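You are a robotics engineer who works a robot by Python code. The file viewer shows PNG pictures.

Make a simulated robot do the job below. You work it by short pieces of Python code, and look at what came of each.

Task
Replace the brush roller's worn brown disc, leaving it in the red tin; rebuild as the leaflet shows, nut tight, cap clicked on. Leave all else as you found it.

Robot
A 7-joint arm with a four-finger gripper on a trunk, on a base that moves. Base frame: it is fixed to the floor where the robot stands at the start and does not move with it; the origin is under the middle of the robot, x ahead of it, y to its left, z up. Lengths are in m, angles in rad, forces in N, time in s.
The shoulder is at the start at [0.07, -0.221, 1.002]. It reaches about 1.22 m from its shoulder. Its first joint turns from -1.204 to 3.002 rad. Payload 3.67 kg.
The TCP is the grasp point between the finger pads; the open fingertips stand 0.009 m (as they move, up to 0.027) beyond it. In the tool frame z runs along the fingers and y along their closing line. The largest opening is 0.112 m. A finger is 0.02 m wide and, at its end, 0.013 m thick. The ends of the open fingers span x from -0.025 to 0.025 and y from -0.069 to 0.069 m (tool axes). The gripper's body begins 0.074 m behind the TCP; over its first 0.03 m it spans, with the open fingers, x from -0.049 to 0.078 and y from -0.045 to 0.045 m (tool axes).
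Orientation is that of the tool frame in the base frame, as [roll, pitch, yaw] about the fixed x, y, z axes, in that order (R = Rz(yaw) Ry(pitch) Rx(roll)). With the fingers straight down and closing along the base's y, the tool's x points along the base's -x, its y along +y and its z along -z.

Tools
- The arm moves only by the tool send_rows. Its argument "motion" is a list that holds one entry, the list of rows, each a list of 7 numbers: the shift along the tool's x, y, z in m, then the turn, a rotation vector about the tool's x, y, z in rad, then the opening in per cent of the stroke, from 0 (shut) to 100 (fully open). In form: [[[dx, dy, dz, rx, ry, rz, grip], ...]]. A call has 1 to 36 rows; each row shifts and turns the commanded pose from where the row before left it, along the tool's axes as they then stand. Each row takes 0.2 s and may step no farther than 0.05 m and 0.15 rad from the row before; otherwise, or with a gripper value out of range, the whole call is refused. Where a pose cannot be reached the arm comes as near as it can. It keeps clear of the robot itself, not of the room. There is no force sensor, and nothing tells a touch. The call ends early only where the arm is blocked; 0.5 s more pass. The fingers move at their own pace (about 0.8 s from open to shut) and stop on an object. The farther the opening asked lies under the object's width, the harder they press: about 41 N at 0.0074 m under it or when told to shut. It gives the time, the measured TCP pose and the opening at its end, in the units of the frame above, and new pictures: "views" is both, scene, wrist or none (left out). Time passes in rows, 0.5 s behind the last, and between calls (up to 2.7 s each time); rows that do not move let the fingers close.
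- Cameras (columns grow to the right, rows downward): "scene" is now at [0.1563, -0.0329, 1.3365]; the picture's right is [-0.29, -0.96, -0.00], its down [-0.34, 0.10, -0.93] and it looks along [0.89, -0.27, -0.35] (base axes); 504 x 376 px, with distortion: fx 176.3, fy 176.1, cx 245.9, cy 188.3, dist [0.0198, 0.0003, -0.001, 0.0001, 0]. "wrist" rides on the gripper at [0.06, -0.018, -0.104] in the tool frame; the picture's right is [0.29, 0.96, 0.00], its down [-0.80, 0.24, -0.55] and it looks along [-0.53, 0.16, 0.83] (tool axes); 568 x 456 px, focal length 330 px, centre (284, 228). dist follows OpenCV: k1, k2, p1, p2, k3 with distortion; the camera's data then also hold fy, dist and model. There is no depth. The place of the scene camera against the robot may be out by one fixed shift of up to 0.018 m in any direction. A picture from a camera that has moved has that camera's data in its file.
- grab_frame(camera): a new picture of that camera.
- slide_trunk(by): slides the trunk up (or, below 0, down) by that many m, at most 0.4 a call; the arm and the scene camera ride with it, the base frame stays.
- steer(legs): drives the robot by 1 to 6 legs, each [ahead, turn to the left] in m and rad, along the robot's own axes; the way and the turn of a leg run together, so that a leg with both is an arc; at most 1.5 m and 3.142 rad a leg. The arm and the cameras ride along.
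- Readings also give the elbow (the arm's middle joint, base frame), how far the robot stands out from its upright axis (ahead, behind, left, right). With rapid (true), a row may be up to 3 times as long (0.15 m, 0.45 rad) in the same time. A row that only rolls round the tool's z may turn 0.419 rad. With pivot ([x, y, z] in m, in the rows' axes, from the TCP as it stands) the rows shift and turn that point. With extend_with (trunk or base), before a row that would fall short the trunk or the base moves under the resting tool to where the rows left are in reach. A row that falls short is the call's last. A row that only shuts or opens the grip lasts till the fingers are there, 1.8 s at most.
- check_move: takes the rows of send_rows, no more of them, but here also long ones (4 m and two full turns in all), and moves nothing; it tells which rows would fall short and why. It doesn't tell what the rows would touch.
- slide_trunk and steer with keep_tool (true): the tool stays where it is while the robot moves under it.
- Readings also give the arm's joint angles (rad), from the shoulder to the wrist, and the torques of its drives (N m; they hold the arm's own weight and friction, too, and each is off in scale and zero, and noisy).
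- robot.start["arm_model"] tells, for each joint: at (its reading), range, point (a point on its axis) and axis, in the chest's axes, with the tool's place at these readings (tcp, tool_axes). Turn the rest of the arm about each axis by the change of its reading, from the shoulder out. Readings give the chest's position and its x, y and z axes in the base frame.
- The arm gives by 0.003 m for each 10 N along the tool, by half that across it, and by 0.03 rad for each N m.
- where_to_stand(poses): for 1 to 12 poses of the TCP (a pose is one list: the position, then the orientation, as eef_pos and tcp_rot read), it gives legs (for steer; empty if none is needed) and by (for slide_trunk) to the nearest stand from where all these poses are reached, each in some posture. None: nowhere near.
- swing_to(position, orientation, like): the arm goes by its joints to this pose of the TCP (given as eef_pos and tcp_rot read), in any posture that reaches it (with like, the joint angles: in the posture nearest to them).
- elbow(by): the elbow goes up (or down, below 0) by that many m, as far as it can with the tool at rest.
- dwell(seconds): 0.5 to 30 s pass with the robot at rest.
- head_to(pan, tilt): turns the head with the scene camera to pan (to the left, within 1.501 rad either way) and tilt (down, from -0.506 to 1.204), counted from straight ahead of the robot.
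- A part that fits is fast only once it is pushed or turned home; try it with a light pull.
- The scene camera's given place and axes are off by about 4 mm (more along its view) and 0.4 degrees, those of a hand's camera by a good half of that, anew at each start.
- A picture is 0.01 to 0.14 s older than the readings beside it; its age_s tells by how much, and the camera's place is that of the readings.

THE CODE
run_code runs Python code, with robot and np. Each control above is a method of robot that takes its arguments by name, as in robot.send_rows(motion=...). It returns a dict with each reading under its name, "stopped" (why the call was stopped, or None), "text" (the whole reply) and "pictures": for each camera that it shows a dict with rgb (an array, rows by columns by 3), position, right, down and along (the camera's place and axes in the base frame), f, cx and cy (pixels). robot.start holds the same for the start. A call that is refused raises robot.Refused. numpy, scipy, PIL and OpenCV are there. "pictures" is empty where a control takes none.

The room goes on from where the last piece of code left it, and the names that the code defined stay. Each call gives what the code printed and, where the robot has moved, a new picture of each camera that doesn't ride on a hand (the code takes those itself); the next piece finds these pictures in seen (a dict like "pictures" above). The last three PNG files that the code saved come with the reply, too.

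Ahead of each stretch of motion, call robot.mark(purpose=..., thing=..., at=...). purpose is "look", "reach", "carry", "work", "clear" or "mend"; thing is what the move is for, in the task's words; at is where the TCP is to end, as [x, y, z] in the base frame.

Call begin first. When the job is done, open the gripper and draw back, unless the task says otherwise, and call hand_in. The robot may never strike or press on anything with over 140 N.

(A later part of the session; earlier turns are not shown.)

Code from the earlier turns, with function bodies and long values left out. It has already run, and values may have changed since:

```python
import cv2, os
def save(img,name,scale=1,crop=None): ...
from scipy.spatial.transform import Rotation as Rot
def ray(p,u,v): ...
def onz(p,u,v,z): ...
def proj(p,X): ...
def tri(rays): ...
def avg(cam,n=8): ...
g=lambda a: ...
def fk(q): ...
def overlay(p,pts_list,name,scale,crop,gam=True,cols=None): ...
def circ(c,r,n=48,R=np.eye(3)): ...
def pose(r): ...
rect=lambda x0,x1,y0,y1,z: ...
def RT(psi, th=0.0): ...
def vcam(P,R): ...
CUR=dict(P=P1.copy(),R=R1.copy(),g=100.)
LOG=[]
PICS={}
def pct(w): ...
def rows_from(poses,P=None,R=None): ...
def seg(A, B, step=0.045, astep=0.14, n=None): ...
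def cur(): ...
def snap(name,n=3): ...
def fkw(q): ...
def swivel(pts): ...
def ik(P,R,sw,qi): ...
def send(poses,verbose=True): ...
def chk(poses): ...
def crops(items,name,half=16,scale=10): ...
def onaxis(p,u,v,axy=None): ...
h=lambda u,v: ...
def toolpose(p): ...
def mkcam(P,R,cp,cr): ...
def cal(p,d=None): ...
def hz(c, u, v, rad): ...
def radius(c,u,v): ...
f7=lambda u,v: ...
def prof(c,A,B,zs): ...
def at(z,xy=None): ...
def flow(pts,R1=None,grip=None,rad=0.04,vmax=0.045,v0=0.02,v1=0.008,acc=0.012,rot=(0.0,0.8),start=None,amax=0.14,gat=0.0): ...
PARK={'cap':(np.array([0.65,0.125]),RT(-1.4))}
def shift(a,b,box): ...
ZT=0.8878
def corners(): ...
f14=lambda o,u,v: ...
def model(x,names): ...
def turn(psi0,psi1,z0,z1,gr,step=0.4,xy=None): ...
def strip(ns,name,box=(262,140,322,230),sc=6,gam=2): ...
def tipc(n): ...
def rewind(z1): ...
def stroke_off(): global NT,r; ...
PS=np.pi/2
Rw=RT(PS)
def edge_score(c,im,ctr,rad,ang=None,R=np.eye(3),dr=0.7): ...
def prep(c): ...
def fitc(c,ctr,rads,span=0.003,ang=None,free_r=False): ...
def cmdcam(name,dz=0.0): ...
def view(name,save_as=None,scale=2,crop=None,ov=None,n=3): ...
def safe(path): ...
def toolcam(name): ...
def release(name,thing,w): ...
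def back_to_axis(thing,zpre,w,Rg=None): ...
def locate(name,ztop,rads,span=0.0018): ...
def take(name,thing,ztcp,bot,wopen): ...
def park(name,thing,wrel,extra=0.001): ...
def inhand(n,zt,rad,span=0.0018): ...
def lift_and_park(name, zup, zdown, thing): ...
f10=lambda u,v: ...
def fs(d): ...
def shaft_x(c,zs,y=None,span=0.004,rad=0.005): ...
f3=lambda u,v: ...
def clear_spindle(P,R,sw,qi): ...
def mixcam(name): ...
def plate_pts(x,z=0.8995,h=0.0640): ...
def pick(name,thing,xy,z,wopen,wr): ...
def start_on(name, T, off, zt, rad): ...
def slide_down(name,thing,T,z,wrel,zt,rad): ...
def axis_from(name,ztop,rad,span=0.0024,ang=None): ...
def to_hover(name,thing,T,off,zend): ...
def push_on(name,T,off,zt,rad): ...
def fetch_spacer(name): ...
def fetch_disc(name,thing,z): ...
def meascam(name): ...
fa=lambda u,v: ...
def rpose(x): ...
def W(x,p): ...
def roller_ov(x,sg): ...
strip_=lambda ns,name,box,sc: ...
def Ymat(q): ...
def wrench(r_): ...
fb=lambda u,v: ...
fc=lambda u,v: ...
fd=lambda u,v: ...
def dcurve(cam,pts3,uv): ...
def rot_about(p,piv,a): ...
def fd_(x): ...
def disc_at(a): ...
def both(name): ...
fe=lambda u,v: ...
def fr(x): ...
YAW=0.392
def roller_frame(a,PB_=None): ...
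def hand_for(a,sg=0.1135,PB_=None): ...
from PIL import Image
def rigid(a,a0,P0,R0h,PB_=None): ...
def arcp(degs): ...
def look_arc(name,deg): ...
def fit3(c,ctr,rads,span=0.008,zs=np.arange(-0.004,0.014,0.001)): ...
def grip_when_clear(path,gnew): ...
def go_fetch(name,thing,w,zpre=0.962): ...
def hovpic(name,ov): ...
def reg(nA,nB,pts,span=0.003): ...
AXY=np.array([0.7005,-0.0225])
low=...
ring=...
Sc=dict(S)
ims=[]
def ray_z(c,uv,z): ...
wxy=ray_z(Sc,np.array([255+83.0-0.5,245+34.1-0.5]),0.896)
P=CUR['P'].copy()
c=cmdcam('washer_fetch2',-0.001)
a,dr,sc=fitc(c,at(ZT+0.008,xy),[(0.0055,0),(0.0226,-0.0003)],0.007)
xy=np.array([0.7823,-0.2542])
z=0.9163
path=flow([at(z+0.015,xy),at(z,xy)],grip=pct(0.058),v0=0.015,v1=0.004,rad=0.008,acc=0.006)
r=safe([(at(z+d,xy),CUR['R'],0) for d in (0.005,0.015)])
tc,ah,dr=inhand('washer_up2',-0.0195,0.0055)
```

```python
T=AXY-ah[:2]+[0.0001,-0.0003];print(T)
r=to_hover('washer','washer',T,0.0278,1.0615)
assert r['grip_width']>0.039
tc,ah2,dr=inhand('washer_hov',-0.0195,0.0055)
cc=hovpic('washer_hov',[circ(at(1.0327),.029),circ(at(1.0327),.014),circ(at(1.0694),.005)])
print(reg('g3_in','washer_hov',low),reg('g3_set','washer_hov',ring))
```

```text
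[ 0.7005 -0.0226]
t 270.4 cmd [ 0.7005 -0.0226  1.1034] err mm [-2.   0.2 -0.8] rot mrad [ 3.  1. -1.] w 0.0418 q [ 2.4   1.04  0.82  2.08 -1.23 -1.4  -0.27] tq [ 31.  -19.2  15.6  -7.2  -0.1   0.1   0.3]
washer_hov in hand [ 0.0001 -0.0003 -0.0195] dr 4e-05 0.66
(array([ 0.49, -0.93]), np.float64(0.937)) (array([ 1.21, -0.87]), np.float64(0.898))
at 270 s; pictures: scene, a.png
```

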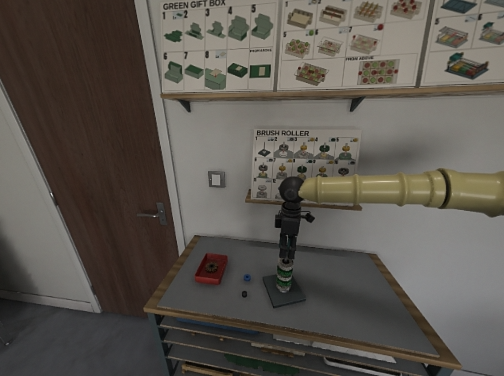

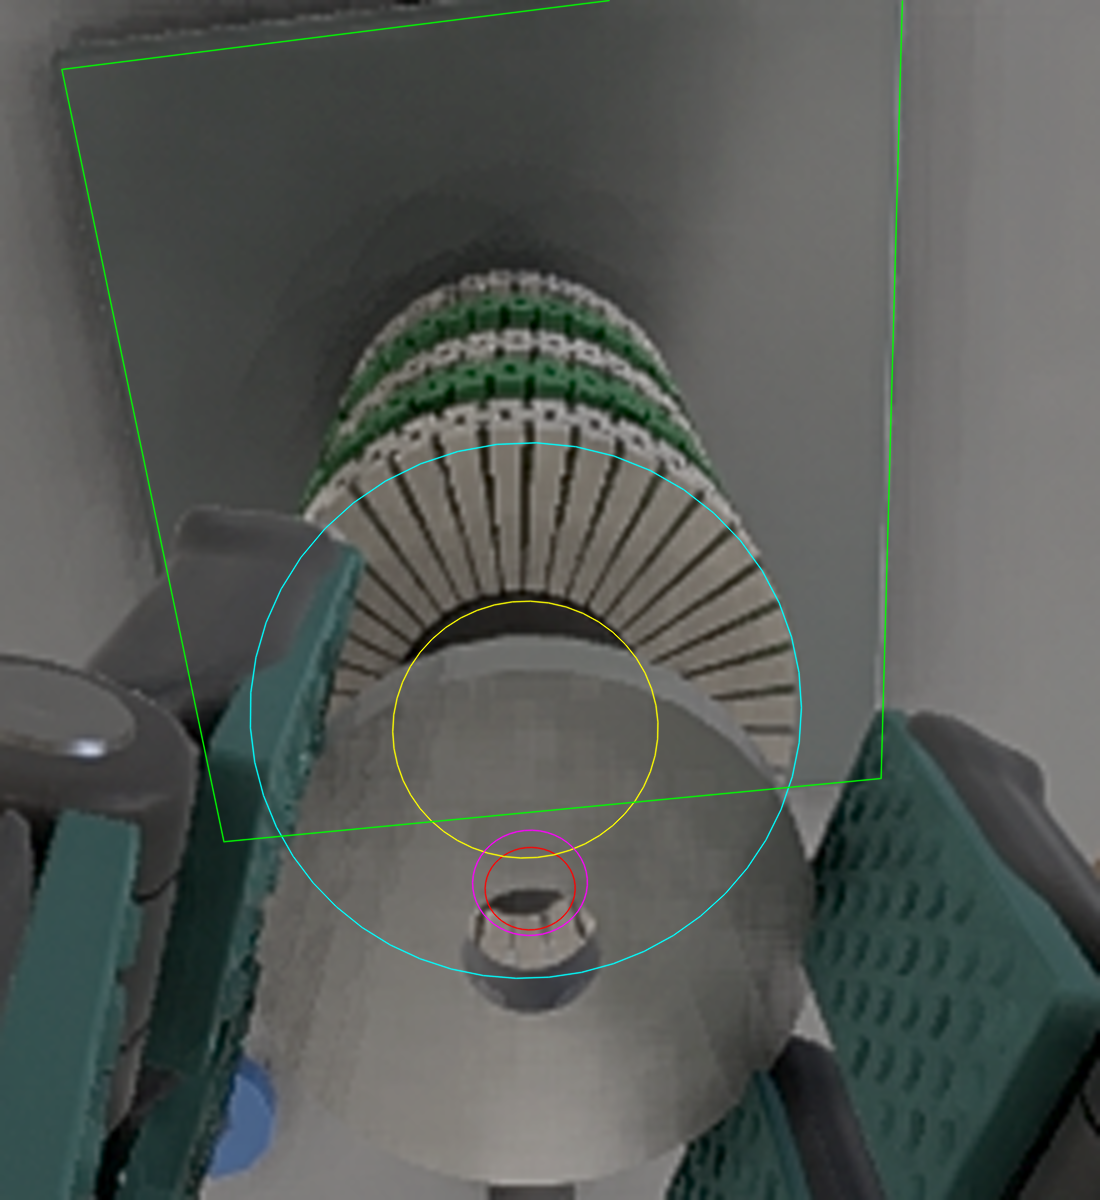

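```python
T=T+[0.0007,-0.0012]
ok=push_on('washer',T,0.0278,-0.0195,0.0055);print(ok,wrench(LOG[-1][1]))
tc,ah3,dr=inhand('washer_in',-0.0195,0.0055)
cc=hovpic('washer_in',[circ(at(1.0327),.029),circ(at(1.0327),.014),circ(at(1.0694),.005)])
assert ok and LOG[-1][1]['grip_width']>0.039 and np.linalg.norm(ah3[:2]-ah2[:2])<0.0008
c=slide_down('washer','washer',T,1.0620,0.058,-0.0195,0.0055)
a,cc=axis_from('washer_set',1.0410,0.0228)
overlay(cc,[circ(a,.023),circ(a,.0055),circ(at(1.0705),.0039)],'b.png',3,(150,20,430,330))
print(shaft_x(cc,np.linspace(1.046,1.065,20)))
```

```text
t 271.5 cmd [ 0.7012 -0.0238  1.0924] err mm [-1.3  1.2 -1.3] rot mrad [ 3.  1. -1.] w 0.0418 q [ 2.39  1.04  0.81  2.08 -1.24 -1.38 -0.27] tq [ 31.4 -18.6  16.5  -6.2  -0.1   0.1   0.4]
washer_in in hand [ 0.0001 -0.0002 -0.0195] dr -2e-05 1.3
z error -1.3
True (array([ 0.5,  0.2,  0.4,  0.1, -0.1,  0. ,  0.1]), array([ 0.8,  0.7, -0.7, -0.1,  0.3,  0.1]))
washer_in in hand [ 0.0001 -0.0002 -0.0195] dr -2e-05 1.3
t 272.9 cmd [ 0.7012 -0.0238  1.062 ] err mm [-0.9 -0.9 -0.3] rot mrad [ 3.  1. -1.] w 0.0418 q [ 2.34  1.05  0.8   2.09 -1.29 -1.34 -0.26] tq [ 30.6 -17.3  15.4  -5.    0.1   0.    0.3]
washer_low in hand [ 0.0005 -0.0003 -0.0195] dr -0.00014 0.43
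t 273.7 cmd [ 0.7012 -0.0238  1.062 ] err mm [-2.1  1.1 -1.7] rot mrad [ 3.  2. -1.] w 0.0574 q [ 2.34  1.05  0.8   2.09 -1.29 -1.34 -0.26] tq [ 30.2 -18.   16.   -5.7   0.1  -0.    0.3]
washer_set part centre (cmd frame) [ 0.702  -0.0255] score 0.49 reading err [-2.1  1.1 -1.7]
(np.float64(1.9919668111105406), np.float64(0.7014))
at 274 s; pictures: scene, a.png, b.png
```

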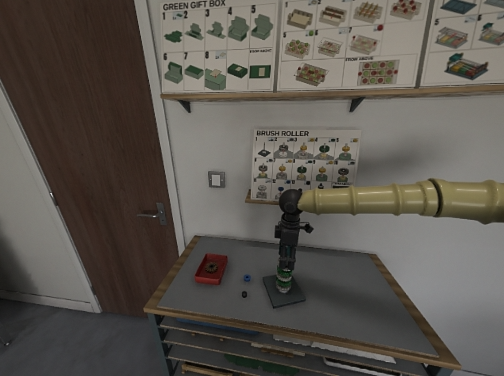

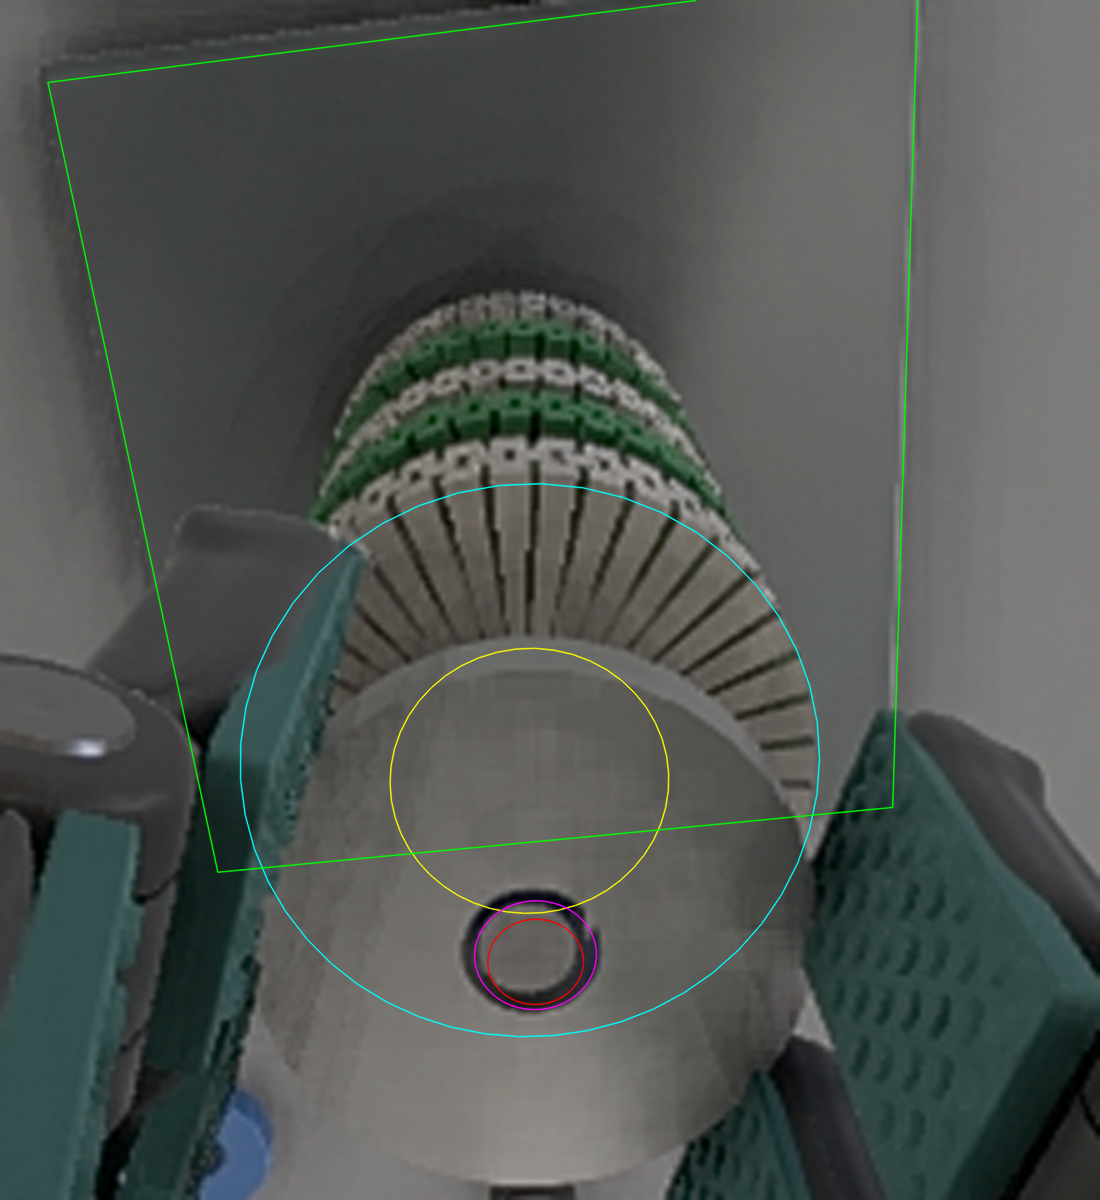

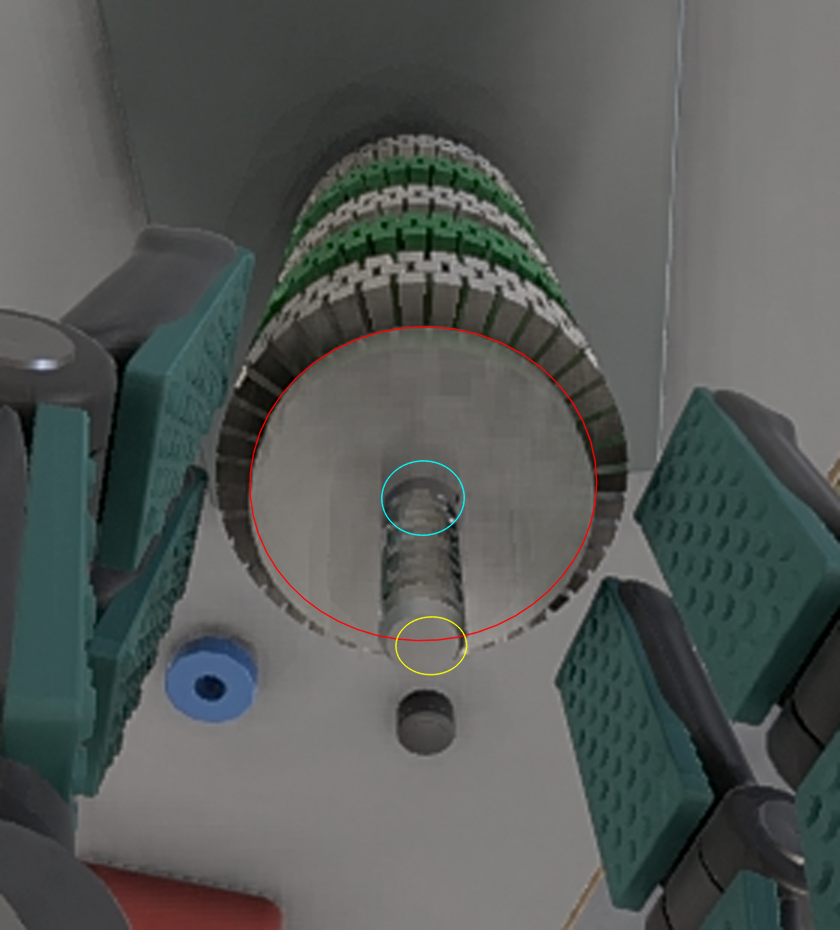

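```python
AXY=np.array([0.7013,-0.0233])
def psi_of(R): f=-R[:,0];return np.arctan2(f[1],f[0])
for k,p in PICS.items():
    if 'cmd' in p and (k.startswith('n') or k.startswith('cap') or k.startswith('c')): print(k,p['cmd'][0],'psi',round(psi_of(p['cmd'][1]),2),'g',round(p['cmd'][2]),'w',p['w'],'meas z',p['meas'][0][2])
print()
for i,(c_,r_) in enumerate(LOG[:45]):
    print(i,r_['time'],c_[0],round(psi_of(c_[1]),2),round(c_[2]),r_['grip_width'],'ez',round((r_['eef_pos'][2]-c_[0][2])*1e3,1),'q7',round(r_['joint angles'][6],2),'t7',round(r_['joint torques'][6],2))
print(robot.start['arm_model']['joints'][6] if isinstance(robot.start['arm_model'],dict) and 'joints' in robot.start['arm_model'] else robot.start['arm_model'])
```

```text
cap_pre [ 0.7006 -0.0129  1.0905] psi -0.75 g 32 w 0.0359 meas z 1.0903
cap_grip [ 0.7006 -0.0129  1.0905] psi -0.75 g 0 w 0.0165 meas z 1.0897
cap_up [ 0.7006 -0.0129  1.115 ] psi -0.75 g 0 w 0.0165 meas z 1.1144
cap_down [0.65   0.125  0.9178] psi -1.4 g 0 w 0.0165 meas z 0.9169
cap_down2 [0.65   0.125  0.9163] psi -1.4 g 0 w 0.0165 meas z 0.9153
cap_rel [0.65   0.125  0.9168] psi -1.4 g 39 w 0.0445 meas z 0.9149
nut_pre [ 0.7006 -0.0129  1.108 ] psi -1.95 g 39 w 0.0445 meas z 1.1082
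nut_grip [ 0.7012 -0.0125  1.0748] psi -2.08 g 0 w 0.0267 meas z 1.076
nut_t1 [ 0.7012 -0.0125  1.0753] psi -0.88 g 0 w 0.0267 meas z 1.0763
nut_t2 [ 0.7012 -0.0125  1.0768] psi 1.52 g 0 w 0.0267 meas z 1.0766
nut_t3 [ 0.7012 -0.0125  1.0793] psi -2.08 g 0 w 0.0267 meas z 1.0763
nut_g2 [ 0.7012 -0.0125  1.0763] psi -2.08 g 0 w 0.0258 meas z 1.0754
nut_t4 [ 0.7012 -0.0125  1.0796] psi 1.06 g 0 w 0.0258 meas z 1.0774
nut_t5 [ 0.7012 -0.0125  1.0805] psi -2.08 g 0 w 0.0258 meas z 1.0778
nut_g3 [ 0.7012 -0.0125  1.0778] psi -2.08 g 0 w 0.0264 meas z 1.0771
nut_t6 [ 0.7012 -0.0125  1.0812] psi 1.06 g 0 w 0.0261 meas z 1.0769
nut_t7 [ 0.7012 -0.0125  1.0814] psi -2.08 g 0 w 0.0261 meas z 1.0788
ng4 [ 0.7012 -0.0125  1.0798] psi -2.08 g 0 w 0.0271 meas z 1.0788
nt4 [ 0.7012 -0.0125  1.0833] psi -2.08 g 0 w 0.0259 meas z 1.0834
nut_up [0.7092 0.0275 1.118 ] psi -2.43 g 0 w 0.0259 meas z 1.1179
nut_down [0.725  0.125  0.9205] psi 2.75 g 0 w 0.0259 meas z 0.9214
nut_rel [0.725  0.125  0.9205] psi 2.75 g 39 w 0.0436 meas z 0.919
ng_pre [0.908 0.383 0.962] psi 1.57 g 62 w 0.0695 meas z 0.9615
ngr_grip [0.9117 0.3784 0.9226] psi 1.57 g 0 w 0.0555 meas z 0.9204
ng_way [0.7021 0.028  1.118 ] psi 1.57 g 0 w 0.0555 meas z 1.1162
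ng_in [ 0.7023 -0.0144  1.098 ] psi 1.57 g 0 w 0.0555 meas z 1.0967
ng_low [ 0.7023 -0.0144  1.001 ] psi 1.57 g 0 w 0.0555 meas z 1.0
ng_rel [ 0.7023 -0.0144  1.001 ] psi 1.57 g 61 w 0.0679 meas z 0.9999

0 3.0 [ 0.645 -0.105  1.135] 0.45 100 0.1119 ez 26.0 q7 -0.84 t7 0.25
1 11.1 [ 0.655 -0.095  1.135] 0.45 100 0.1119 ez -0.1 q7 0.61 t7 0.29
2 13.4 [ 0.6965 -0.0123  1.115 ] -0.75 45 0.05 ez -0.2 q7 1.62 t7 0.25
3 14.4 [ 0.7006 -0.0129  1.0905] -0.75 32 0.0359 ez -0.2 q7 1.63 t7 0.23
4 14.9 [ 0.7006 -0.0129  1.0905] -0.75 0 0.0165 ez -0.8 q7 1.63 t7 0.26
5 16.4 [ 0.7006 -0.0129  1.115 ] -0.75 0 0.0165 ez -0.6 q7 1.61 t7 0.33
6 19.0 [0.65   0.125  0.9178] -1.4 0 0.0165 ez -0.9 q7 2.27 t7 0.2
7 19.4 [0.65   0.125  0.9163] -1.4 0 0.0165 ez -1.0 q7 2.27 t7 0.16
8 20.2 [0.65   0.125  0.9168] -1.4 39 0.0445 ez -1.9 q7 2.27 t7 0.43
9 22.9 [ 0.7006 -0.0129  1.108 ] -1.95 39 0.0445 ez 0.2 q7 2.43 t7 0.26
10 24.9 [ 0.7012 -0.0125  1.0748] -2.08 0 0.0267 ez 1.2 q7 2.52 t7 0.31
11 26.6 [ 0.7012 -0.0125  1.0753] -0.88 0 0.0267 ez 1.0 q7 1.73 t7 0.14
12 28.5 [ 0.7012 -0.0125  1.0768] 1.52 0 0.0267 ez -0.2 q7 -0.29 t7 0.44
13 30.3 [ 0.7012 -0.0125  1.0793] -2.08 0 0.0267 ez -3.0 q7 -2.89 t7 0.31
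14 35.0 [ 0.7012 -0.0125  1.0763] -2.08 0 0.0258 ez -0.9 q7 2.57 t7 0.35
15 37.1 [ 0.7012 -0.0125  1.0796] 1.06 0 0.0258 ez -2.2 q7 0.14 t7 0.43
16 39.2 [ 0.7012 -0.0125  1.0805] -2.08 0 0.0258 ez -2.7 q7 -2.89 t7 0.39
17 44.2 [ 0.7012 -0.0125  1.0778] -2.08 0 0.0264 ez -0.7 q7 2.6 t7 0.4
18 46.3 [ 0.7012 -0.0125  1.0812] 1.06 0 0.0261 ez -4.3 q7 0.14 t7 0.28
19 48.4 [ 0.7012 -0.0125  1.0814] -2.08 0 0.0261 ez -2.6 q7 -2.88 t7 0.2
20 53.2 [ 0.7012 -0.0125  1.0798] -2.08 0 0.0271 ez -1.0 q7 2.64 t7 0.32
21 56.8 [ 0.7012 -0.0125  1.0833] -2.08 0 0.0259 ez 0.1 q7 -2.89 t7 0.34
22 59.0 [0.7092 0.0275 1.118 ] -2.43 0 0.0259 ez -0.1 q7 -2.54 t7 0.28
23 61.7 [0.725  0.125  0.9205] 2.75 0 0.0259 ez 0.9 q7 -1.35 t7 0.31
24 62.4 [0.725  0.125  0.9205] 2.75 39 0.0436 ez -1.5 q7 -1.35 t7 0.32
25 65.5 [ 0.7012 -0.0125  1.112 ] 1.57 67 0.0748 ez -0.4 q7 -0.42 t7 0.36
26 66.9 [ 0.7018 -0.0143  1.0625] 1.57 50 0.0555 ez -1.1 q7 -0.39 t7 0.31
27 68.2 [ 0.7018 -0.0143  1.0625] 1.57 0 0.0422 ez 0.4 q7 -0.39 t7 0.39
28 72.3 [ 0.775  -0.265   0.9185] 1.57 0 0.0422 ez -0.3 q7 -0.69 t7 0.33
29 73.2 [ 0.775  -0.265   0.9185] 1.57 52 0.0576 ez -1.0 q7 -0.69 t7 0.37
30 76.2 [ 0.7023 -0.0143  1.105 ] 1.57 66 0.0737 ez -1.1 q7 -0.3 t7 0.24
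31 78.9 [ 0.7018 -0.0141  1.0452] 1.57 0 0.0554 ez 0.2 q7 -0.27 t7 0.29
32 82.7 [ 0.68   -0.265   0.9167] 1.57 0 0.0554 ez -0.7 q7 -0.6 t7 0.34
33 83.4 [ 0.68   -0.265   0.9167] 1.57 62 0.0703 ez -0.8 q7 -0.6 t7 0.33
34 86.3 [ 0.7018 -0.0141  1.105 ] 1.57 49 0.0548 ez -0.3 q7 -0.27 t7 0.24
35 88.1 [ 0.7016 -0.014   1.0378] 1.57 0 0.0301 ez 0.2 q7 -0.24 t7 0.42
36 92.1 [ 0.775  -0.2     0.9188] 1.57 0 0.0301 ez -0.4 q7 -0.58 t7 0.31
37 92.7 [ 0.775  -0.2     0.9188] 1.57 42 0.0469 ez -0.5 q7 -0.58 t7 0.42
38 95.5 [ 0.7016 -0.014   1.105 ] 1.57 66 0.0732 ez 0.0 q7 -0.27 t7 0.39
39 97.8 [ 0.7021 -0.0139  1.0203] 1.57 0 0.0551 ez 0.1 q7 -0.24 t7 0.32
40 101.5 [ 0.68   -0.195   0.9174] 1.57 0 0.0551 ez 1.0 q7 -0.44 t7 0.36
41 102.0 [ 0.68   -0.195   0.9174] 1.57 62 0.0703 ez -2.0 q7 -0.44 t7 0.19
42 104.6 [ 0.7021 -0.0139  1.105 ] 1.57 49 0.0551 ez -1.1 q7 -0.27 t7 0.36
43 106.6 [ 0.7022 -0.014   1.0128] 1.57 0 0.0301 ez -1.0 q7 -0.23 t7 0.27
44 110.8 [ 0.775  -0.135   0.9188] 1.57 0 0.0298 ez -1.4 q7 -0.48 t7 0.32
{'at': [2.96008, -0.12479, -0.79238, 1.81706, 0.2255, -1.2905, -0.83985], 'range': [[-1.15192, 2.96706], [-0.40143, 2.56563], [-2.56563, 2.56563], [0.03491, 2.51327], [-2.86234, 2.86234], [-2.00713, 2.00713], [-3.00197, 3.00197]], 'point': [[0.0699, -0.1358, 0.0001], [0.0699, -0.2211, 0.0002], [0.0978, -0.2016, 0.1524], [0.1888, -0.182, 0.5062], [0.3, -0.2938, 0.4981], [0.5095, -0.5274, 0.408], [0.5095, -0.5274, 0.353]], 'axis': [[0.0, -1.0, 0.0004], [0.9836, -0.0001, -0.1805], [0.1791, 0.1248, 0.9759], [0.6846, 0.6966, -0.2147], [0.6416, -0.7156, -0.276], [-0.7446, -0.6675, -0.0001], [0.0005, -0.0004, -1.0]], 'slides': [False, False, False, False, False, False, False], 'tcp': [0.5096, -0.5275, 0.1865], 'tool_axes': [[-1.0, 0.0, -0.0005], [0.0, 1.0, -0.0004], [0.0005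, -0.0004, -1.0]]}
at 274 s; pictures: none, as the robot has not moved
```

```python
ims=[]
for n in ('cap_pre','cap_grip','cap_up','nut_pre','nut_grip','nut_t7','nt4','nut_up','nut_down'):
    im=cv2.resize(g(PICS[n]['rgb'])[95:245,225:375],None,fx=3,fy=3,interpolation=cv2.INTER_CUBIC).copy()
    cv2.putText(im,n,(5,20),0,0.7,(255,255,0),2);ims.append(im)
Image.fromarray(np.vstack([np.hstack(ims[i:i+3]) for i in (0,3,6)])).save('a.png')
for n in ('nut_grip','nut_t7','nt4','nut_up','nut_down','nut_rel'):
    tc=toolcam(n)
    for zt in (-0.0195,):
        a_,dr_,sc_=fitc(tc,[0,0,zt],[(0.0145,0)],0.002,free_r=True);print(n,a_,round(dr_,5),round(sc_,2))
```

```text
nut_grip [-0.0001 -0.0004 -0.0195] 0.00016 0.85
nut_t7 [-0.0002  0.0008 -0.0195] 0.00021 0.85
nt4 [ 0.0001  0.0003 -0.0195] 9e-05 0.85
nut_up [ 0.0001  0.0003 -0.0195] 0.0001 0.78
nut_down [-0.0001  0.0008 -0.0195] -6e-05 0.41
nut_rel [-0.0004  0.0013 -0.0195] 0.00011 0.44
at 274 s; pictures: a.png
```

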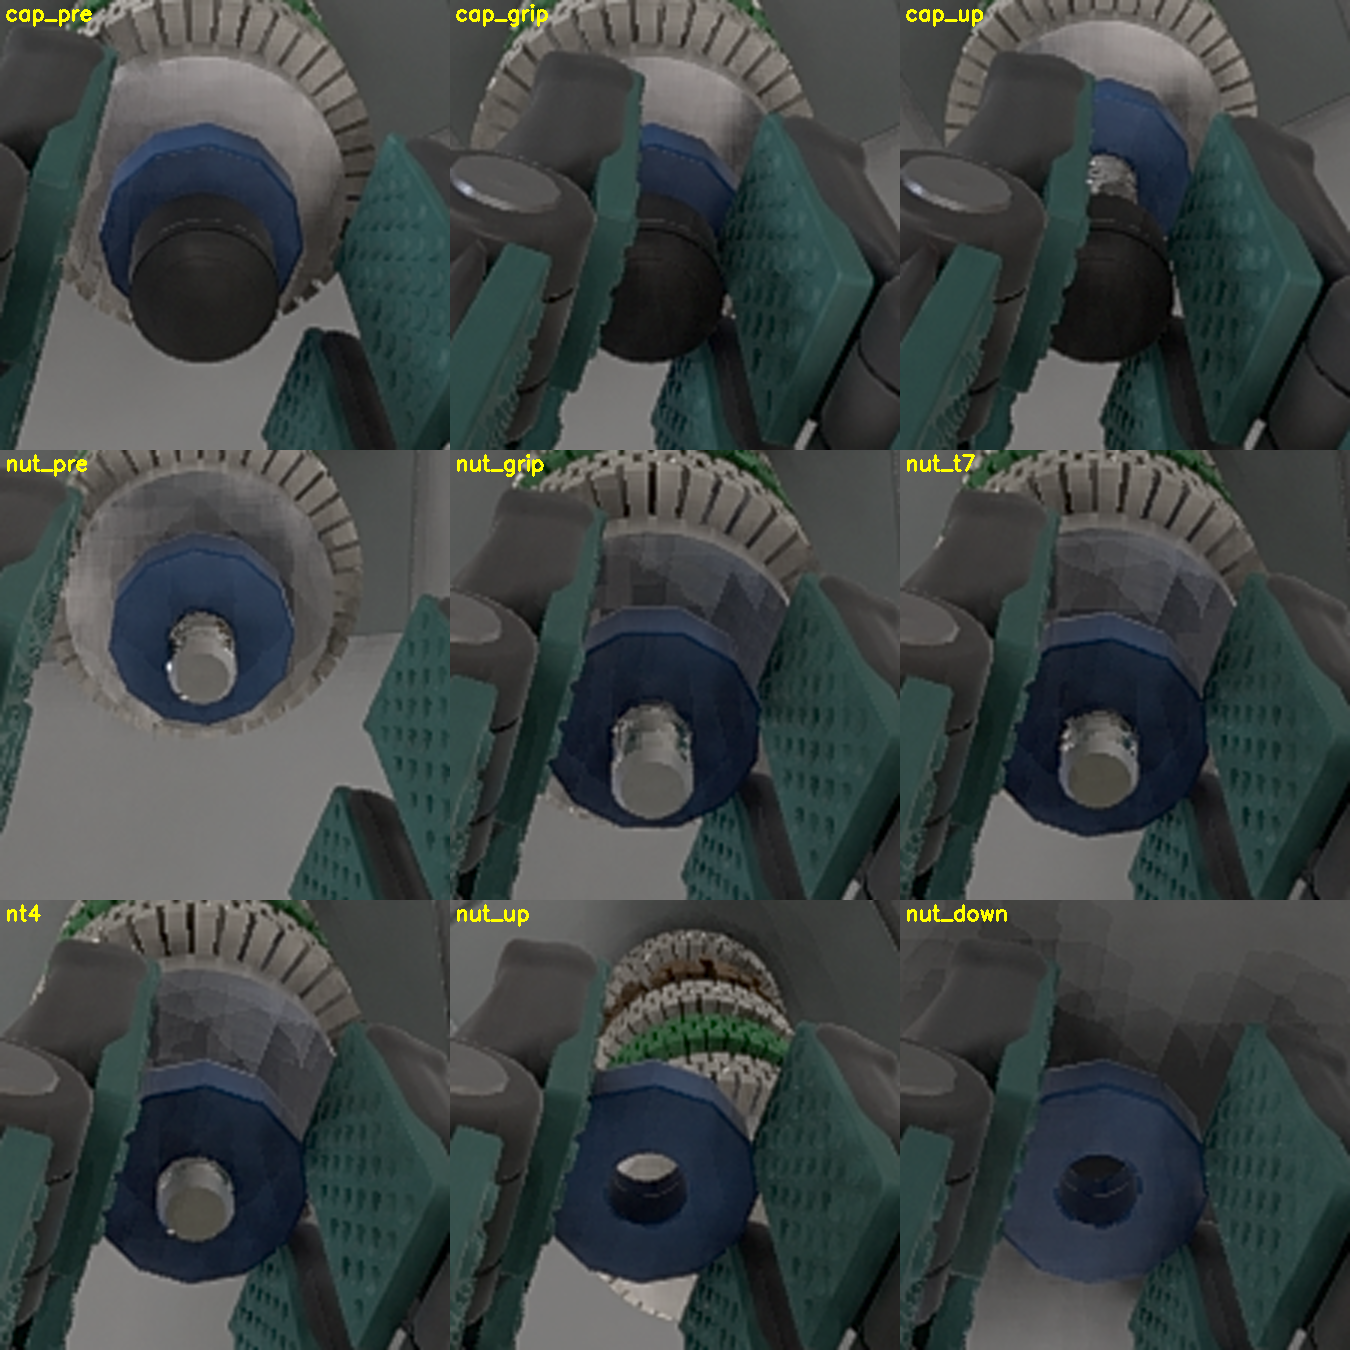

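```python
xy,Rn=PARK['nut'];P=CUR['P'].copy()
robot.mark(purpose='reach',thing='nut',at=at(0.919,xy).tolist())
path=grip_when_clear(flow([at(1.122,P[:2]),at(1.122,P[:2]+[0.012,0.075]),at(1.05,xy),at(0.962,xy)],Rn,rad=[0.02,0.04,0.04],v0=0.012,rot=(0.08,0.85)),pct(0.044))
for p in path: print(p[0],round(psi_of(p[1]),2),round(p[2]))
assert all(p[0][2]>1.103 or np.linalg.norm(p[0][:2]-AXY)<0.004 or np.linalg.norm(p[0][:2]-AXY)>0.085 for p in path)
r=safe(path);view('nut_fetch');c=cmdcam('nut_fetch',-0.001)
a,dr,sc=fitc(c,at(ZT+0.0135,xy),[(0.0144,0),(0.0055,0)],0.004);print(a,sc)
overlay(c,[circ(a,.0055),circ(a,.0145),circ(at(ZT+0.005,a[:2]),.0145)],'b.png',5,(200,60,380,220))
```

```text
[ 0.7012 -0.0238  1.0791] 1.57 52
[ 0.7012 -0.0236  1.1053] 1.66 52
[ 0.704  -0.006   1.1219] 1.79 39
[0.7083 0.0209 1.1217] 1.93 39
[0.7125 0.0469 1.1159] 2.06 39
[0.7162 0.0702 1.1025] 2.19 39
[0.7194 0.09   1.0842] 2.33 39
[0.7223 0.1082 1.0643] 2.46 39
[0.7243 0.1204 1.0402] 2.59 39
[0.725  0.1249 1.0135] 2.73 39
[0.725  0.125  0.9898] 2.75 39
[0.725  0.125  0.9727] 2.75 39
[0.725 0.125 0.962] 2.75 39
t 276.6 cmd [0.725 0.125 0.962] err mm [-1.6 -0.5 -1.5] rot mrad [-2. -0. -6.] w 0.0434 q [ 2.03  0.76  0.93  1.91 -1.35 -1.18 -1.29] tq [42.4 -7.6 16.5 -4.5  0.   0.2  0.2]
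[0.7244 0.1262 0.9013] 1.424078343467833
at 277 s; pictures: scene, b.png
```

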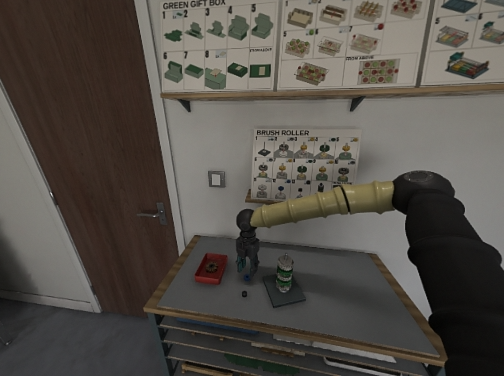

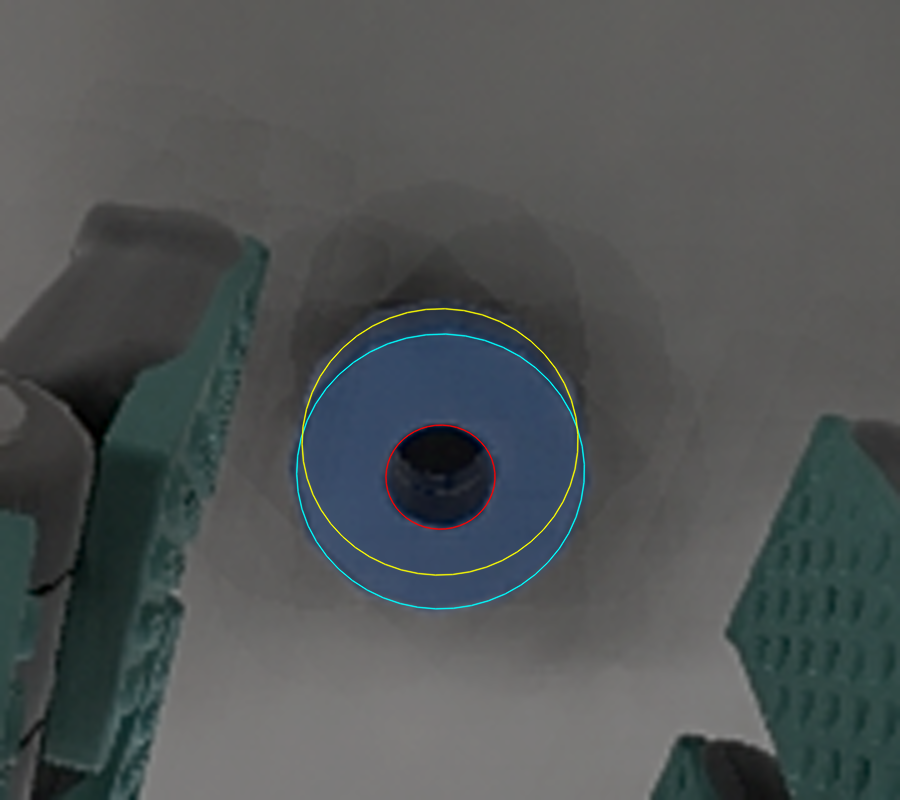

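```python
r=pick('nut','nut',np.array([0.7246,0.1258]),0.9190,0.044,(0.024,0.030))
tc,ah,dr=inhand('nut_pick',-0.0168,0.0055)
tc,ahb,dr=inhand('nut_pick',-0.0168,0.0145)
def woff(ah,psi): return (Rot.from_euler('z',psi-PS).as_matrix()@np.r_[ah[:2],0])[:2]
overlay(tc,[circ(ah,.0055),circ(ah,.0145)],'b.png',5,(220,100,380,240))
assert np.linalg.norm(ah[:2])<0.002
PSI0=4.2;T=AXY-woff(ah,PSI0);P=CUR['P'].copy();zc=1.0705+0.0305+0.0011
robot.mark(purpose='carry',thing='nut',at=at(1.078,T).tolist())
path=flow([at(zc+0.02,P[:2]),at(zc+0.02,T),at(zc+0.005,T)],RT(PSI0),rad=[0.05,0.014],v0=0.007,v1=0.004,rot=(0.06,0.9))
r=safe(path);view('nut_hov',n=5)
tc,ah2,dr=inhand('nut_hov',-0.0168,0.0055)
cc=mixcam('nut_hov');cc['position']=cc['position']-[0,0,0.0005]
overlay(cc,[circ(at(1.0705),.0039),circ(at(1.0327),.029),circ(at(1.0408),.023),circ(at(1.0694),.005),plate_pts([*AXY,YAW])],'a.png',5,(185,0,405,240))
```

```text
t 278.7 cmd [0.7246 0.1258 0.919 ] err mm [-1.4 -1.5 -0.6] rot mrad [-1. -2.  4.] w 0.0256 q [ 1.97  0.75  0.92  1.91 -1.4  -1.13 -1.28] tq [42.4 -7.  16.4 -4.8  0.1  0.1  0.4]
nut_pick in hand [-0.0004  0.0015 -0.0168] dr 5e-05 0.69
nut_pick in hand [-0.0006  0.0019 -0.0168] dr 0.00038 0.43
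t 282.1 cmd [ 0.7017 -0.0218  1.1071] err mm [-1.9  0.9 -1.1] rot mrad [-2.  3. -3.] w 0.0256 q [ 2.2   1.11  1.09  2.07 -1.3  -1.52 -2.86] tq [ 31.2 -15.7  16.8  -4.5  -0.    0.3   0.4]
nut_hov in hand [-0.0003  0.0014 -0.0168] dr 6e-05 0.74
at 282 s; pictures: scene, b.png, a.png
```

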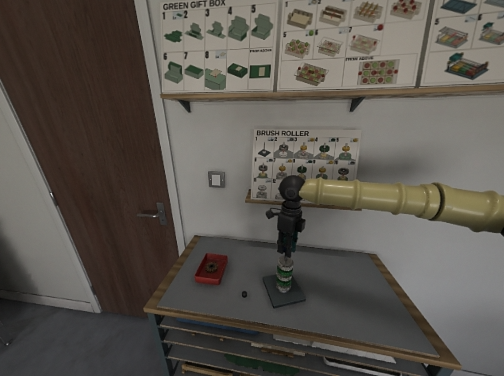

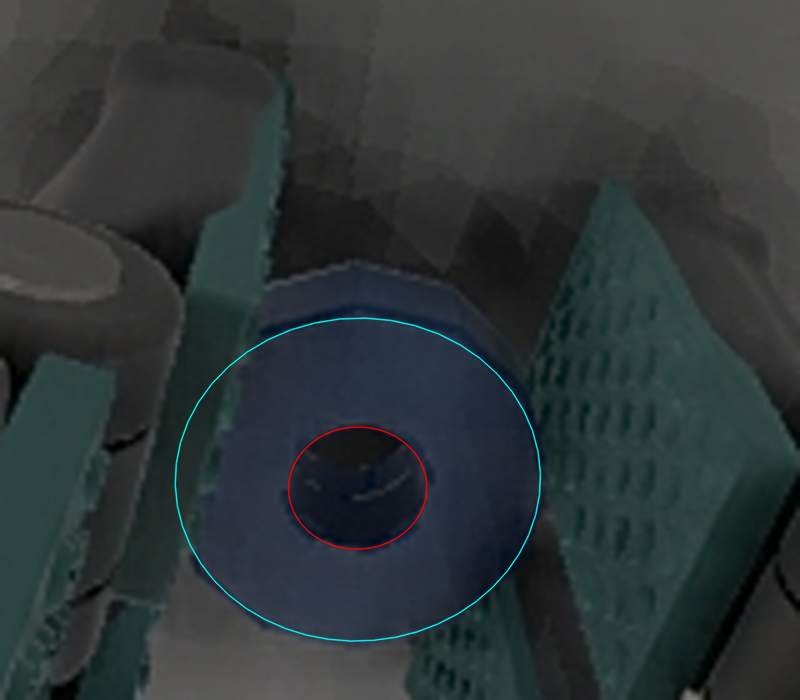

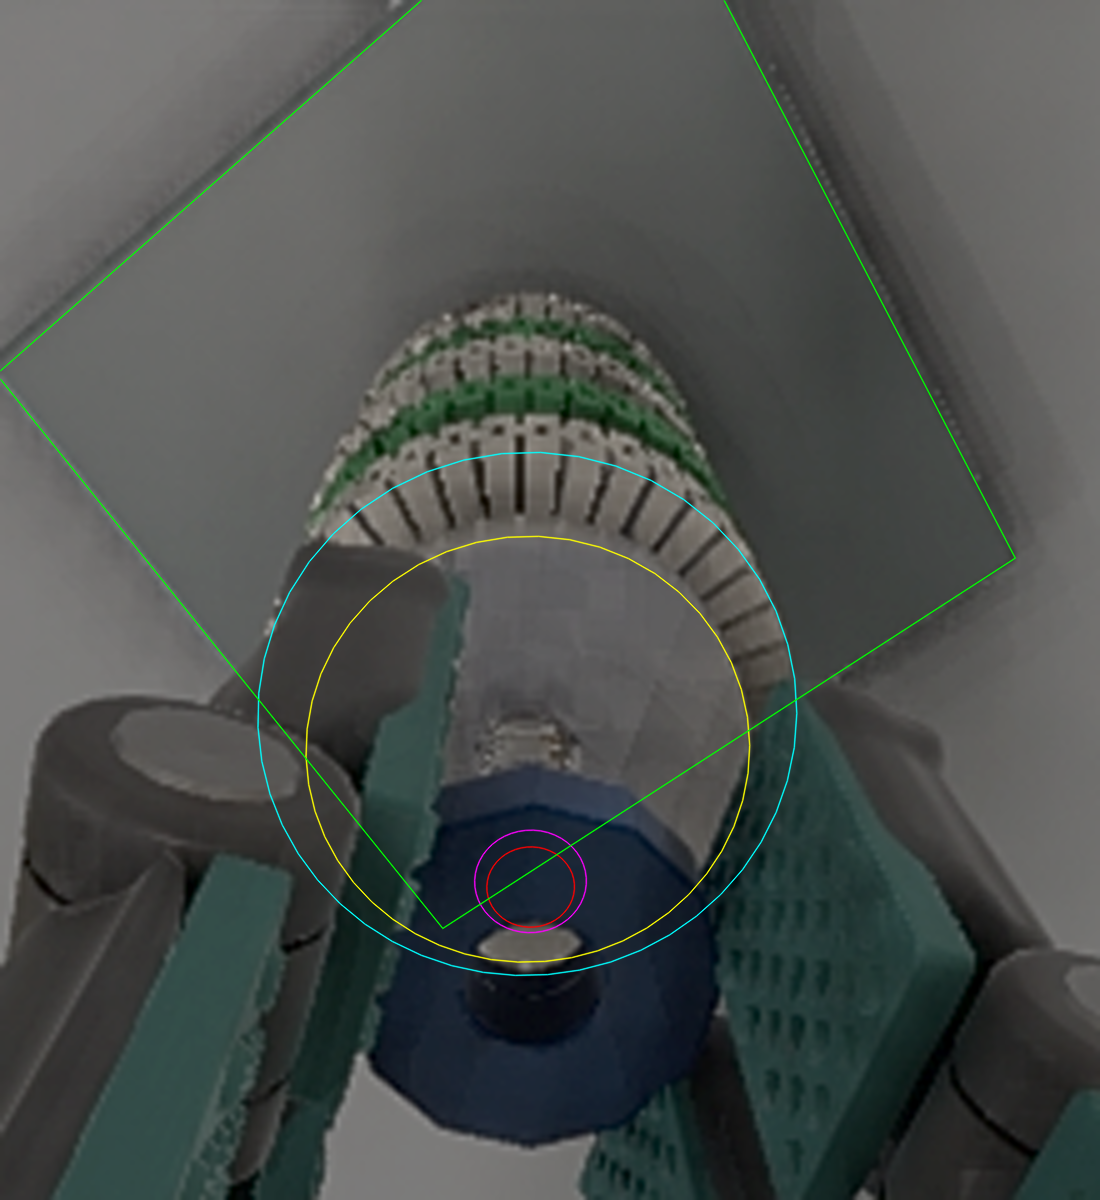

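```python
tc,ahn,dr=inhand('nut_hov',-0.0154,0.0055)
T=AXY-woff(ahn,PSI0);print(T)
ok=push_on('nut',T,0.0304,-0.0154,0.0055);print(ok,wrench(LOG[-1][1]))
assert ok
r=safe(flow([at(1.0775,T)],v0=0.006,v1=0.002,acc=0.003,vmax=0.01));print(wrench(r))
view('nut_low',n=4);tc,ah3,dr=inhand('nut_low',-0.0154,0.0145)
def tipz(name):
    """height of the spindle tip in the hand's frame, from its picture (taken as lying on the nut's axis)"""
    tc=toolcam(name);im=prep(tc);best=[]
    for z in np.arange(-0.016,0.006,0.0001):
        for x in np.arange(-0.0012,0.0012,0.0003):
            best.append((edge_score(tc,im,np.array([x,ahn[1],z]),0.0039,None),z,x))
    return max(best)
def nutpic(name,f='a.png',zt=-0.0154):
    tc=toolcam(name);s,z,x=tipz(name);print('tip z in hand',round(z,4),'x',round(x,4),'score',round(s,2))
    overlay(tc,[circ([x,ahn[1],z],.0039),circ([ahn[0],ahn[1],zt],.0147)],f,5,(205,70,385,250))
nutpic('nut_low')
```

```text
nut_hov in hand [-0.      0.0007 -0.0154] dr -0.0 0.74
[ 0.7016 -0.0227]
t 283.2 cmd [ 0.7016 -0.0227  1.095 ] err mm [-2.1 -0.2 -1.9] rot mrad [-0.  2. -3.] w 0.0256 q [ 2.19  1.11  1.08  2.08 -1.31 -1.51 -2.86] tq [ 31.8 -15.5  17.3  -4.4   0.    0.1   0.3]
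nut_in in hand [-0.0001  0.0007 -0.0154] dr -7e-05 0.73
z error -1.9
True (array([ 0.4, -0.2,  0.2,  0.6, -0.1,  0. ,  0. ]), array([ 1.4,  0. , -0.2,  0. ,  0.4,  0. ]))
t 284.3 cmd [ 0.7016 -0.0227  1.0775] err mm [-1.  -0.5 -2.2] rot mrad [-2.  2. -3.] w 0.0256 q [ 2.16  1.12  1.07  2.08 -1.33 -1.49 -2.85] tq [ 31.8 -16.5  17.6  -5.2   0.4   0.4   0.3]
(array([ 0.3, -1.9,  0.5, -0.6,  0.3,  0.3,  0. ]), array([-2.3, -4.6, -1. ,  0.7, -0.7,  0. ]))
nut_low in hand [-0.0003  0.0011 -0.0154] dr 1e-05 0.7
tip z in hand -0.0071 x -0.0003 score 0.7
at 284 s; pictures: scene, a.png
```

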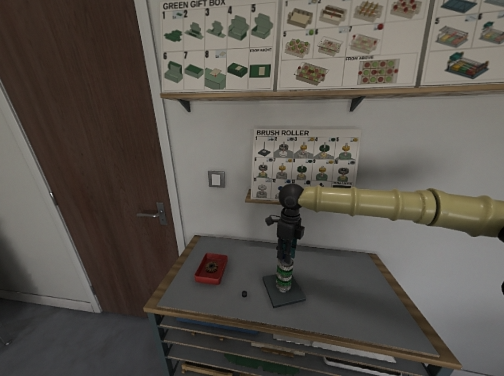

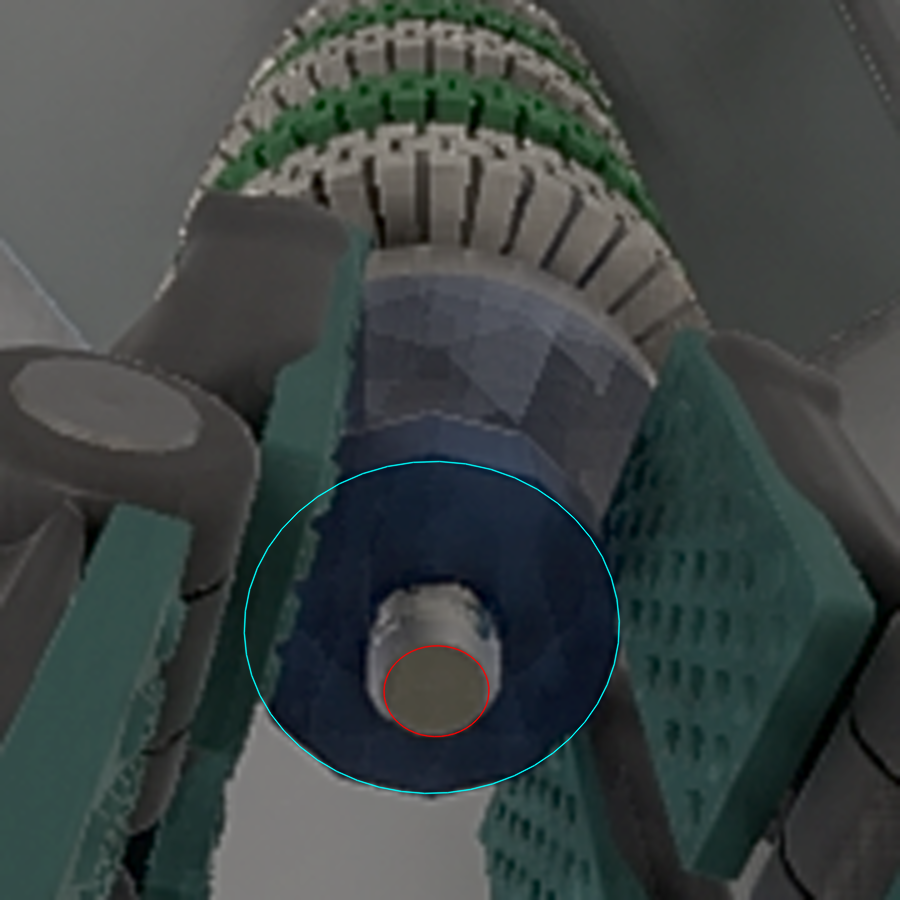

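```python
def gon(c,ph,r=0.0150): t=ph+np.arange(13)*np.pi/6;return np.array(c)+np.c_[r*np.cos(t),r*np.sin(t),0*t]
def standout(name,zt,draw=None):
    tc=toolcam(name);im=prep(tc)
    ang=np.radians(np.r_[np.arange(-120,-20,2.),np.arange(50,110,2.)])
    a_,dr_,sc_=fitc(tc,[0,0.0003,zt],[(0.0147,0)],0.0018,ang=ang)
    b=max((edge_score(tc,im,np.array([a_[0]+x,a_[1],zt+h]),0.0039,None),h,x) for h in np.arange(0.003,0.019,0.0001) for x in np.arange(-0.0009,0.001,0.0003))
    print(name,'nut',a_[:2].round(4),round(sc_,2),'stand-out mm',round(b[1]*1e3,1),'dx',round(b[2]*1e3,1),'score',round(b[0],2))
    if draw: overlay(tc,[circ([a_[0]+b[2],a_[1],zt+b[1]],.0039),circ(a_,.0147)],draw,5,(205,70,385,250))
    return b[1]
for n in ('nut_grip','nut_t1','nut_t2','nut_t3','nut_g2','nut_t4','nut_t5','nut_g3','nut_t6','nut_t7','ng4','nt4'): standout(n,-0.0188,'b.png' if n=='nut_grip' else None)
standout('nut_low',-0.0154,'a.png')
```

```text
nut_grip nut [-0.0001 -0.0008] 0.94 stand-out mm 14.7 dx -0.0 score 0.63
nut_t1 nut [ 0.     -0.0007] 0.68 stand-out mm 14.9 dx -0.0 score 0.75
nut_t2 nut [-0.0001 -0.0004] 0.98 stand-out mm 14.0 dx 0.3 score 0.67
nut_t3 nut [-0.     -0.0003] 0.93 stand-out mm 13.3 dx 0.3 score 0.71
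nut_g2 nut [-0.0001 -0.    ] 0.93 stand-out mm 13.7 dx 0.3 score 0.62
nut_t4 nut [-0.0001 -0.    ] 0.99 stand-out mm 12.8 dx 0.3 score 0.76
nut_t5 nut [-0.0001 -0.0001] 0.99 stand-out mm 11.9 dx 0.3 score 0.7
nut_g3 nut [0.0001 0.0011] 0.93 stand-out mm 12.1 dx -0.0 score 0.63
nut_t6 nut [-0.0001  0.0005] 1.02 stand-out mm 11.2 dx -0.0 score 0.76
nut_t7 nut [-0.0002  0.0004] 1.0 stand-out mm 10.4 dx 0.3 score 0.7
ng4 nut [0.0002 0.0015] 0.95 stand-out mm 10.4 dx 0.3 score 0.65
nt4 nut [-0.  0.] 0.97 stand-out mm 7.1 dx 0.6 score 0.65
nut_low nut [0.0001 0.0005] 0.85 stand-out mm 8.7 dx -0.3 score 0.7
at 284 s; pictures: b.png, a.png
```

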